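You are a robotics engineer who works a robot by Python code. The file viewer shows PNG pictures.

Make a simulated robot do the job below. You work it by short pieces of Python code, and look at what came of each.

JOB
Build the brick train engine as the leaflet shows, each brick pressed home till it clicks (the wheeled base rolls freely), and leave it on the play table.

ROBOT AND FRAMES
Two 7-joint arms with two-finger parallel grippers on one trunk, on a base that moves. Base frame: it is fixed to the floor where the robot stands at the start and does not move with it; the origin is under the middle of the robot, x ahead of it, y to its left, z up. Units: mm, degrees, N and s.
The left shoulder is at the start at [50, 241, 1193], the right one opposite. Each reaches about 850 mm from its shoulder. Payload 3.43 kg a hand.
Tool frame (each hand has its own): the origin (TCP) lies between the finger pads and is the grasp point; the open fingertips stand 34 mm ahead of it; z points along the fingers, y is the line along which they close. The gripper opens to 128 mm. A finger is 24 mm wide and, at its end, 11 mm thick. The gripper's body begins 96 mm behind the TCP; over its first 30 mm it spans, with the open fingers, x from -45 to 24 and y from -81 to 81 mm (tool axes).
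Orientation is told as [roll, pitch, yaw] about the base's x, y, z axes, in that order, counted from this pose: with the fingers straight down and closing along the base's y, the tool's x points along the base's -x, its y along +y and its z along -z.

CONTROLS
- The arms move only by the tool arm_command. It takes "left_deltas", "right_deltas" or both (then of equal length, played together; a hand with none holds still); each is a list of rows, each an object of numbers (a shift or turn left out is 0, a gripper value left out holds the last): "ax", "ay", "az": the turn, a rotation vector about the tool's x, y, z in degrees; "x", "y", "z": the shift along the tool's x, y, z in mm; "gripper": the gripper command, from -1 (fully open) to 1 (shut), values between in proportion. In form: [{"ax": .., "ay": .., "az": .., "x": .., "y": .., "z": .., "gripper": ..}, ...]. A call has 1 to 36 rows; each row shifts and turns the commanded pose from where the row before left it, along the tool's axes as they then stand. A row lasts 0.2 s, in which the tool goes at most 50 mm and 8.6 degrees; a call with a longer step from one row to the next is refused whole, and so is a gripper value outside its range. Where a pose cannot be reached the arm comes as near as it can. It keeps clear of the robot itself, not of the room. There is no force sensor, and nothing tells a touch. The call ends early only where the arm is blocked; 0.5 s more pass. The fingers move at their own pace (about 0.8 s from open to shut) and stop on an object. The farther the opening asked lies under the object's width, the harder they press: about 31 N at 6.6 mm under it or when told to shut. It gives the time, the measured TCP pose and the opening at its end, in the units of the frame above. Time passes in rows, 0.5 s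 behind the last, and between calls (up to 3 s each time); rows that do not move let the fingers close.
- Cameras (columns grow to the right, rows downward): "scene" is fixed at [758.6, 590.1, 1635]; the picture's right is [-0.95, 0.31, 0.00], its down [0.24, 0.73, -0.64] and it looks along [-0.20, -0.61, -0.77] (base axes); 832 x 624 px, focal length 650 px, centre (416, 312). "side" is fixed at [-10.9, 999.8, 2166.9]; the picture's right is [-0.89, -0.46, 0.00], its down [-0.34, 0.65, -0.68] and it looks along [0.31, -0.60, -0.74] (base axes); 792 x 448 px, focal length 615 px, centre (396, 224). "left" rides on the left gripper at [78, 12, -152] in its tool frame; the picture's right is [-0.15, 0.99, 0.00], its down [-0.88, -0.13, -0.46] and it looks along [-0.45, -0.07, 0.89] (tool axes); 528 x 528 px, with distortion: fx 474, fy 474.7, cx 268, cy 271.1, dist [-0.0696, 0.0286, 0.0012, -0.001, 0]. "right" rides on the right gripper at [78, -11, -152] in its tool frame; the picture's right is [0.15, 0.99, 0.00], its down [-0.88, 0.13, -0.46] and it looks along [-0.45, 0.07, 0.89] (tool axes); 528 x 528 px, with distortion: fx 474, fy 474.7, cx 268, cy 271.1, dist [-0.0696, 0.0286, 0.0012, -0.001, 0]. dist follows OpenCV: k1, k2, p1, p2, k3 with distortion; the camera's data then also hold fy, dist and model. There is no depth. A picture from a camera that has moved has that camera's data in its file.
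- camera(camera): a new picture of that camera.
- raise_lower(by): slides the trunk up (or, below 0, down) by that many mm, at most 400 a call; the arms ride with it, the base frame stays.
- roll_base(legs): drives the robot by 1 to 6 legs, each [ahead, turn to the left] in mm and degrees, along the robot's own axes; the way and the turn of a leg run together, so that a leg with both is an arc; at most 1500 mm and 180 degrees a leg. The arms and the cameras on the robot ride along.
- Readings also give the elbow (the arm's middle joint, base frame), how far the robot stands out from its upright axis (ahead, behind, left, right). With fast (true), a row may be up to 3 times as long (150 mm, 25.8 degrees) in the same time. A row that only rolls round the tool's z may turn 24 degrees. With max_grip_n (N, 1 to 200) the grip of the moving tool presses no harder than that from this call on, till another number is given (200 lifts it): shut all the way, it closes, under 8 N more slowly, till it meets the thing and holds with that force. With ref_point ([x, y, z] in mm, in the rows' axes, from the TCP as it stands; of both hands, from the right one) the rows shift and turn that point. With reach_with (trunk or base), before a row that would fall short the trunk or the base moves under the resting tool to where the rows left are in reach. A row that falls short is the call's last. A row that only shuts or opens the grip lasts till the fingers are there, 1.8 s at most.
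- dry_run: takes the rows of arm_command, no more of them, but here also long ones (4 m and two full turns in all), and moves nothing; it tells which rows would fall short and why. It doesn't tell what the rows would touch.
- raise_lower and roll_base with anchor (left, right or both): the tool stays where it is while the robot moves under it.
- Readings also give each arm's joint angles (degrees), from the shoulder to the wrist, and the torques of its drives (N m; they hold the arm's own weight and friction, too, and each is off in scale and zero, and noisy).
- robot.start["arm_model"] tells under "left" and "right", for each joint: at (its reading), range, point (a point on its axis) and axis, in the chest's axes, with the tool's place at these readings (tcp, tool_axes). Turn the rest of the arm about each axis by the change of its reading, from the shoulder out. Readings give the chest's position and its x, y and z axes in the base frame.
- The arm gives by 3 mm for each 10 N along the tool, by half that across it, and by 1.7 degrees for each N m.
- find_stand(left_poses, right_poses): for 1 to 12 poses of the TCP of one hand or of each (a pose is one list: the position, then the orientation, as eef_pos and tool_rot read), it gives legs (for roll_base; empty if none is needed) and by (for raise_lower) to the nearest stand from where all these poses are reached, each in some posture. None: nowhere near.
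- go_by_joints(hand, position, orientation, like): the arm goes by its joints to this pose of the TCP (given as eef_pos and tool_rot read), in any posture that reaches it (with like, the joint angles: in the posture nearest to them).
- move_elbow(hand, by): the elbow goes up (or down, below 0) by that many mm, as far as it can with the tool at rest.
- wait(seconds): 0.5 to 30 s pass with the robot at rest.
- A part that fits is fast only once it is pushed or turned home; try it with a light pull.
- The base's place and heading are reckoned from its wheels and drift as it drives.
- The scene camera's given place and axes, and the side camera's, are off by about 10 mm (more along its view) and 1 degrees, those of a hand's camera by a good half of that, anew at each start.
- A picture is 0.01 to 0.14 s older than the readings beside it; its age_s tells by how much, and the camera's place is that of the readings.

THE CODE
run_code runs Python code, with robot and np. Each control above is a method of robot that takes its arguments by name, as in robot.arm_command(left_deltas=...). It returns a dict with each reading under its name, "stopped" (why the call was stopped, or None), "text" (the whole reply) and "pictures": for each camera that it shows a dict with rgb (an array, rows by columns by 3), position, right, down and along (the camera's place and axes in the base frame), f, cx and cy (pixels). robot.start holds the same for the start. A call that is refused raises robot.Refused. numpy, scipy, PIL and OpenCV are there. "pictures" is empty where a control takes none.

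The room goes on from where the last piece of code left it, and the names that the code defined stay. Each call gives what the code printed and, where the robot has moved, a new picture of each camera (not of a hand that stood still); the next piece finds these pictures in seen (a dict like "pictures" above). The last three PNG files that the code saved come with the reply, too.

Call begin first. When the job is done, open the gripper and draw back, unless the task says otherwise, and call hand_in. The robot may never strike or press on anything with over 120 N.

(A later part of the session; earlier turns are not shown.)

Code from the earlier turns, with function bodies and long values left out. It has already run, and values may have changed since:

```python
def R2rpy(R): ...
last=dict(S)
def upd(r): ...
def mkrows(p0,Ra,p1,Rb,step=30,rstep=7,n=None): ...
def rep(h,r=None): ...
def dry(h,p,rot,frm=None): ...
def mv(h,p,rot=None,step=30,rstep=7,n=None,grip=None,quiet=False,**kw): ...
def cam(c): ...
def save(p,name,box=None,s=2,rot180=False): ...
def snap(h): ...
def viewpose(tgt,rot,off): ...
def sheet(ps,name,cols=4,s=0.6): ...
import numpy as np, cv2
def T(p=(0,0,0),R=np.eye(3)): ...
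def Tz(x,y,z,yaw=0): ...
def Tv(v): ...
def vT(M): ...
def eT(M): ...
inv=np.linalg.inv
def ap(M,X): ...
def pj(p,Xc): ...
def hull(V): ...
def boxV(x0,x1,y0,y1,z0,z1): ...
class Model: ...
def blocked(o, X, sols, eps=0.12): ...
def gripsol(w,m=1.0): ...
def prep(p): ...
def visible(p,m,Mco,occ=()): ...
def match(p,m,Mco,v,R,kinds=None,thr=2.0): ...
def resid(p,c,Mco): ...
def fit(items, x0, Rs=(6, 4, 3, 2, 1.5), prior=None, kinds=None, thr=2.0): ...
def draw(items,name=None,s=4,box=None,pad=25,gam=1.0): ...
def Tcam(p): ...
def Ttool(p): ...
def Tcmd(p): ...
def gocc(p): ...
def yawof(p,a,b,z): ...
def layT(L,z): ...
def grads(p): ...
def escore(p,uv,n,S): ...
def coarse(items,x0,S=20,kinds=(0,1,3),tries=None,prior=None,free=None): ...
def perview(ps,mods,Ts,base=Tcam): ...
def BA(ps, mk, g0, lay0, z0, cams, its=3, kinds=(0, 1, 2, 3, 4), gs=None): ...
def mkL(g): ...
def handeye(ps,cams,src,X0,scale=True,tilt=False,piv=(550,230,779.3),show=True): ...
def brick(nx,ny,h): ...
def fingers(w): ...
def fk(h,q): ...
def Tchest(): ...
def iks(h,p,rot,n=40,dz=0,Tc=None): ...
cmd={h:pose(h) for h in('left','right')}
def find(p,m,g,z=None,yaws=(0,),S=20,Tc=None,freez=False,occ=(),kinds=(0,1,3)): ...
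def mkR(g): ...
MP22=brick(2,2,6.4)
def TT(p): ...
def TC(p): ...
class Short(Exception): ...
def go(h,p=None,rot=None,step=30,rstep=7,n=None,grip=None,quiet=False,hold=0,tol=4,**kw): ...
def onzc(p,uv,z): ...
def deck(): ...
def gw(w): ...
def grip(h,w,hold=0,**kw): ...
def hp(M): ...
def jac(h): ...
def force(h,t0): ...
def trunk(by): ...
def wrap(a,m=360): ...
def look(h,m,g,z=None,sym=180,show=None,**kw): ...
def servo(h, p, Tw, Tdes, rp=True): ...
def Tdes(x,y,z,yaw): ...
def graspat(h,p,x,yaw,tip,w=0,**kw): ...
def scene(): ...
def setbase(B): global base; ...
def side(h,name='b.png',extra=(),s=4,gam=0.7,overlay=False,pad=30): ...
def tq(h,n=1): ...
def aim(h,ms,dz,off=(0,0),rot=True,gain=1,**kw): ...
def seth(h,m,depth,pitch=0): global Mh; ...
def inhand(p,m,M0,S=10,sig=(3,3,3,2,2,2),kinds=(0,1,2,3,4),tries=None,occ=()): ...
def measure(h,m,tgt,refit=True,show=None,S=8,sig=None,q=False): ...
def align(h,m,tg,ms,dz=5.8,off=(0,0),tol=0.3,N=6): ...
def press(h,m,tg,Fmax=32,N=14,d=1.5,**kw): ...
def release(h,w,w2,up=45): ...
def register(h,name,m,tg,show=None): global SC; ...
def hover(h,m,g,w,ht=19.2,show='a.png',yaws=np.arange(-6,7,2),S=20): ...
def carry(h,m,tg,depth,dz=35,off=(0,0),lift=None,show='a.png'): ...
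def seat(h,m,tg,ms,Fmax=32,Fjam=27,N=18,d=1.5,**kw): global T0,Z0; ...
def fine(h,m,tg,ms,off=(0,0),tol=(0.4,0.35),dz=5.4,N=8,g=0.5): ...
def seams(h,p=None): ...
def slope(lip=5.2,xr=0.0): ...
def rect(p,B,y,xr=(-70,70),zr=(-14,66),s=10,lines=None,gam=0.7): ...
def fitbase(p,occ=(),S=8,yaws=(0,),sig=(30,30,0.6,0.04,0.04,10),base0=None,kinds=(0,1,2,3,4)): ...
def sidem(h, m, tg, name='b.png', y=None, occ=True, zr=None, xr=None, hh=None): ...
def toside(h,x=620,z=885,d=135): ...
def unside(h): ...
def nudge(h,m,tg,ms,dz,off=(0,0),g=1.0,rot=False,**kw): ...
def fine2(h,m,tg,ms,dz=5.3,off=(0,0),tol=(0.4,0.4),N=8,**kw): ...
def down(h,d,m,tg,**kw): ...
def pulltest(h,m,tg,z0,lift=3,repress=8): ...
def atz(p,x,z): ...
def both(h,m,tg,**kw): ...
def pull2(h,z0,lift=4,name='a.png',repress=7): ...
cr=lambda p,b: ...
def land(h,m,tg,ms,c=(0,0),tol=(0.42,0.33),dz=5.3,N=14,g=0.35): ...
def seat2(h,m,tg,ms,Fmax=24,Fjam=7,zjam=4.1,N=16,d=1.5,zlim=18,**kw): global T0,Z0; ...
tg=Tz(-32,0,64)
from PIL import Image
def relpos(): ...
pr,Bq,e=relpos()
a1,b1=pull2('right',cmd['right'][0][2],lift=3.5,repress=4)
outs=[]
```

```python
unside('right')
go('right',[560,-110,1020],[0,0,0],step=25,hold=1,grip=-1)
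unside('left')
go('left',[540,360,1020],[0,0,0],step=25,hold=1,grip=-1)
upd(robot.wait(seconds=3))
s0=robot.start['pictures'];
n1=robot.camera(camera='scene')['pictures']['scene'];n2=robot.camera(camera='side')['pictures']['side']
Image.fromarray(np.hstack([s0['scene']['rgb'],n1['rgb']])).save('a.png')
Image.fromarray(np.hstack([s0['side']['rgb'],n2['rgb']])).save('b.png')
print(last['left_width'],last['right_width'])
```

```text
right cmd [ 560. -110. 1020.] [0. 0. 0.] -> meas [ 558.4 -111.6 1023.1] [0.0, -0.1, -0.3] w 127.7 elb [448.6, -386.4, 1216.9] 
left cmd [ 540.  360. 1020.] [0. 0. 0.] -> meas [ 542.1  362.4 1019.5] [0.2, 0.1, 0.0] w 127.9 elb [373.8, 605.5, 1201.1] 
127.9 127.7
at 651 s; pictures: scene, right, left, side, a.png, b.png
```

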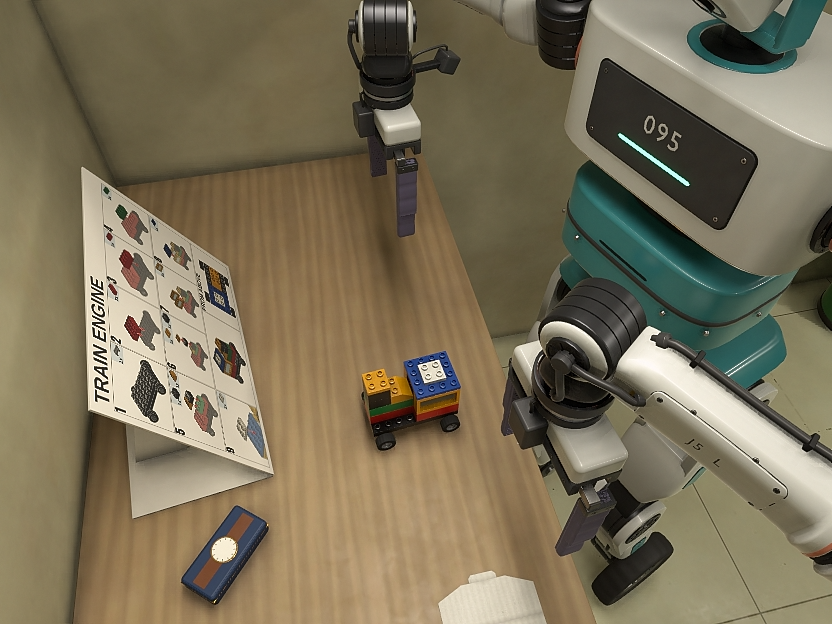

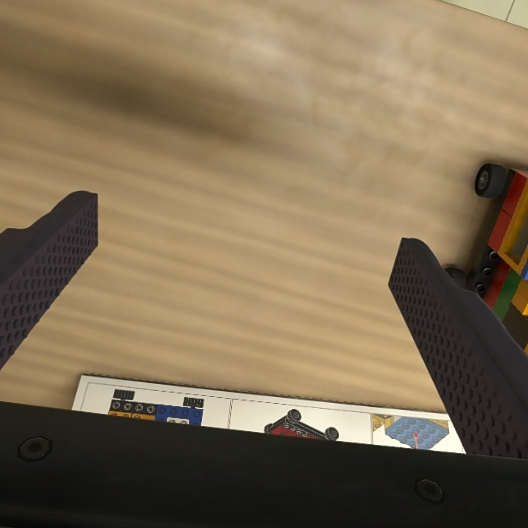

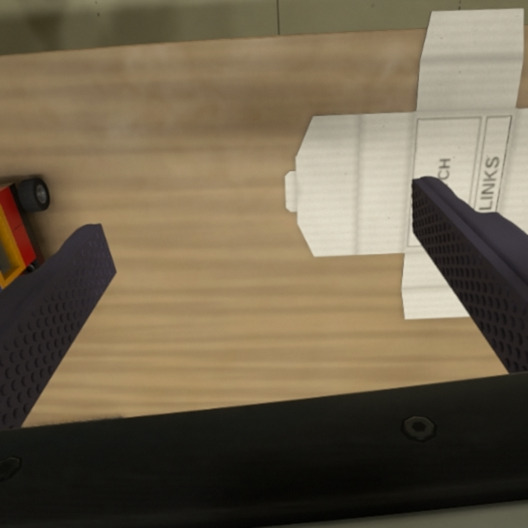

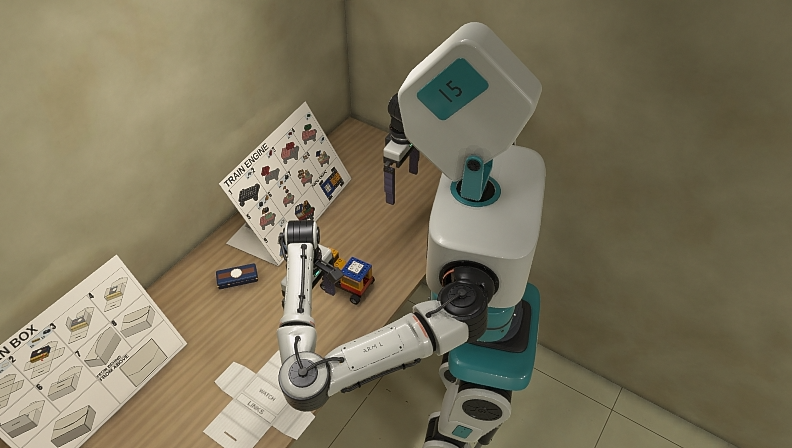

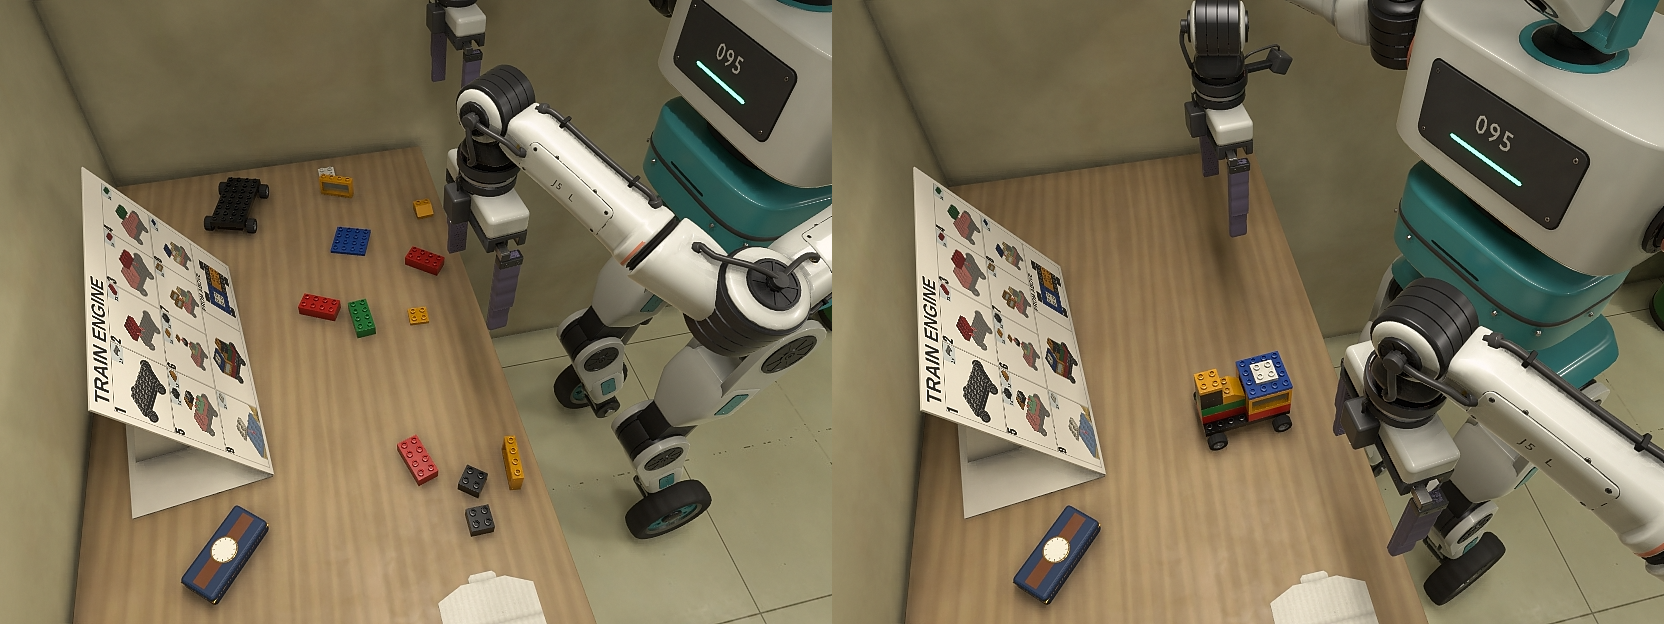

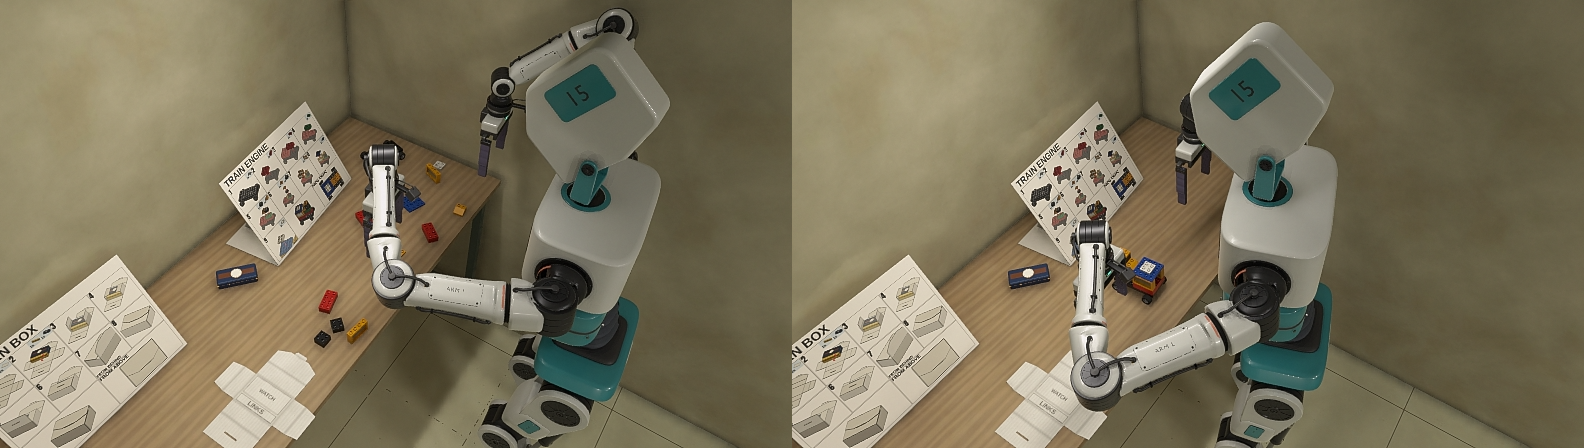

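Request:
hand_in()

```text
Handed in.
```

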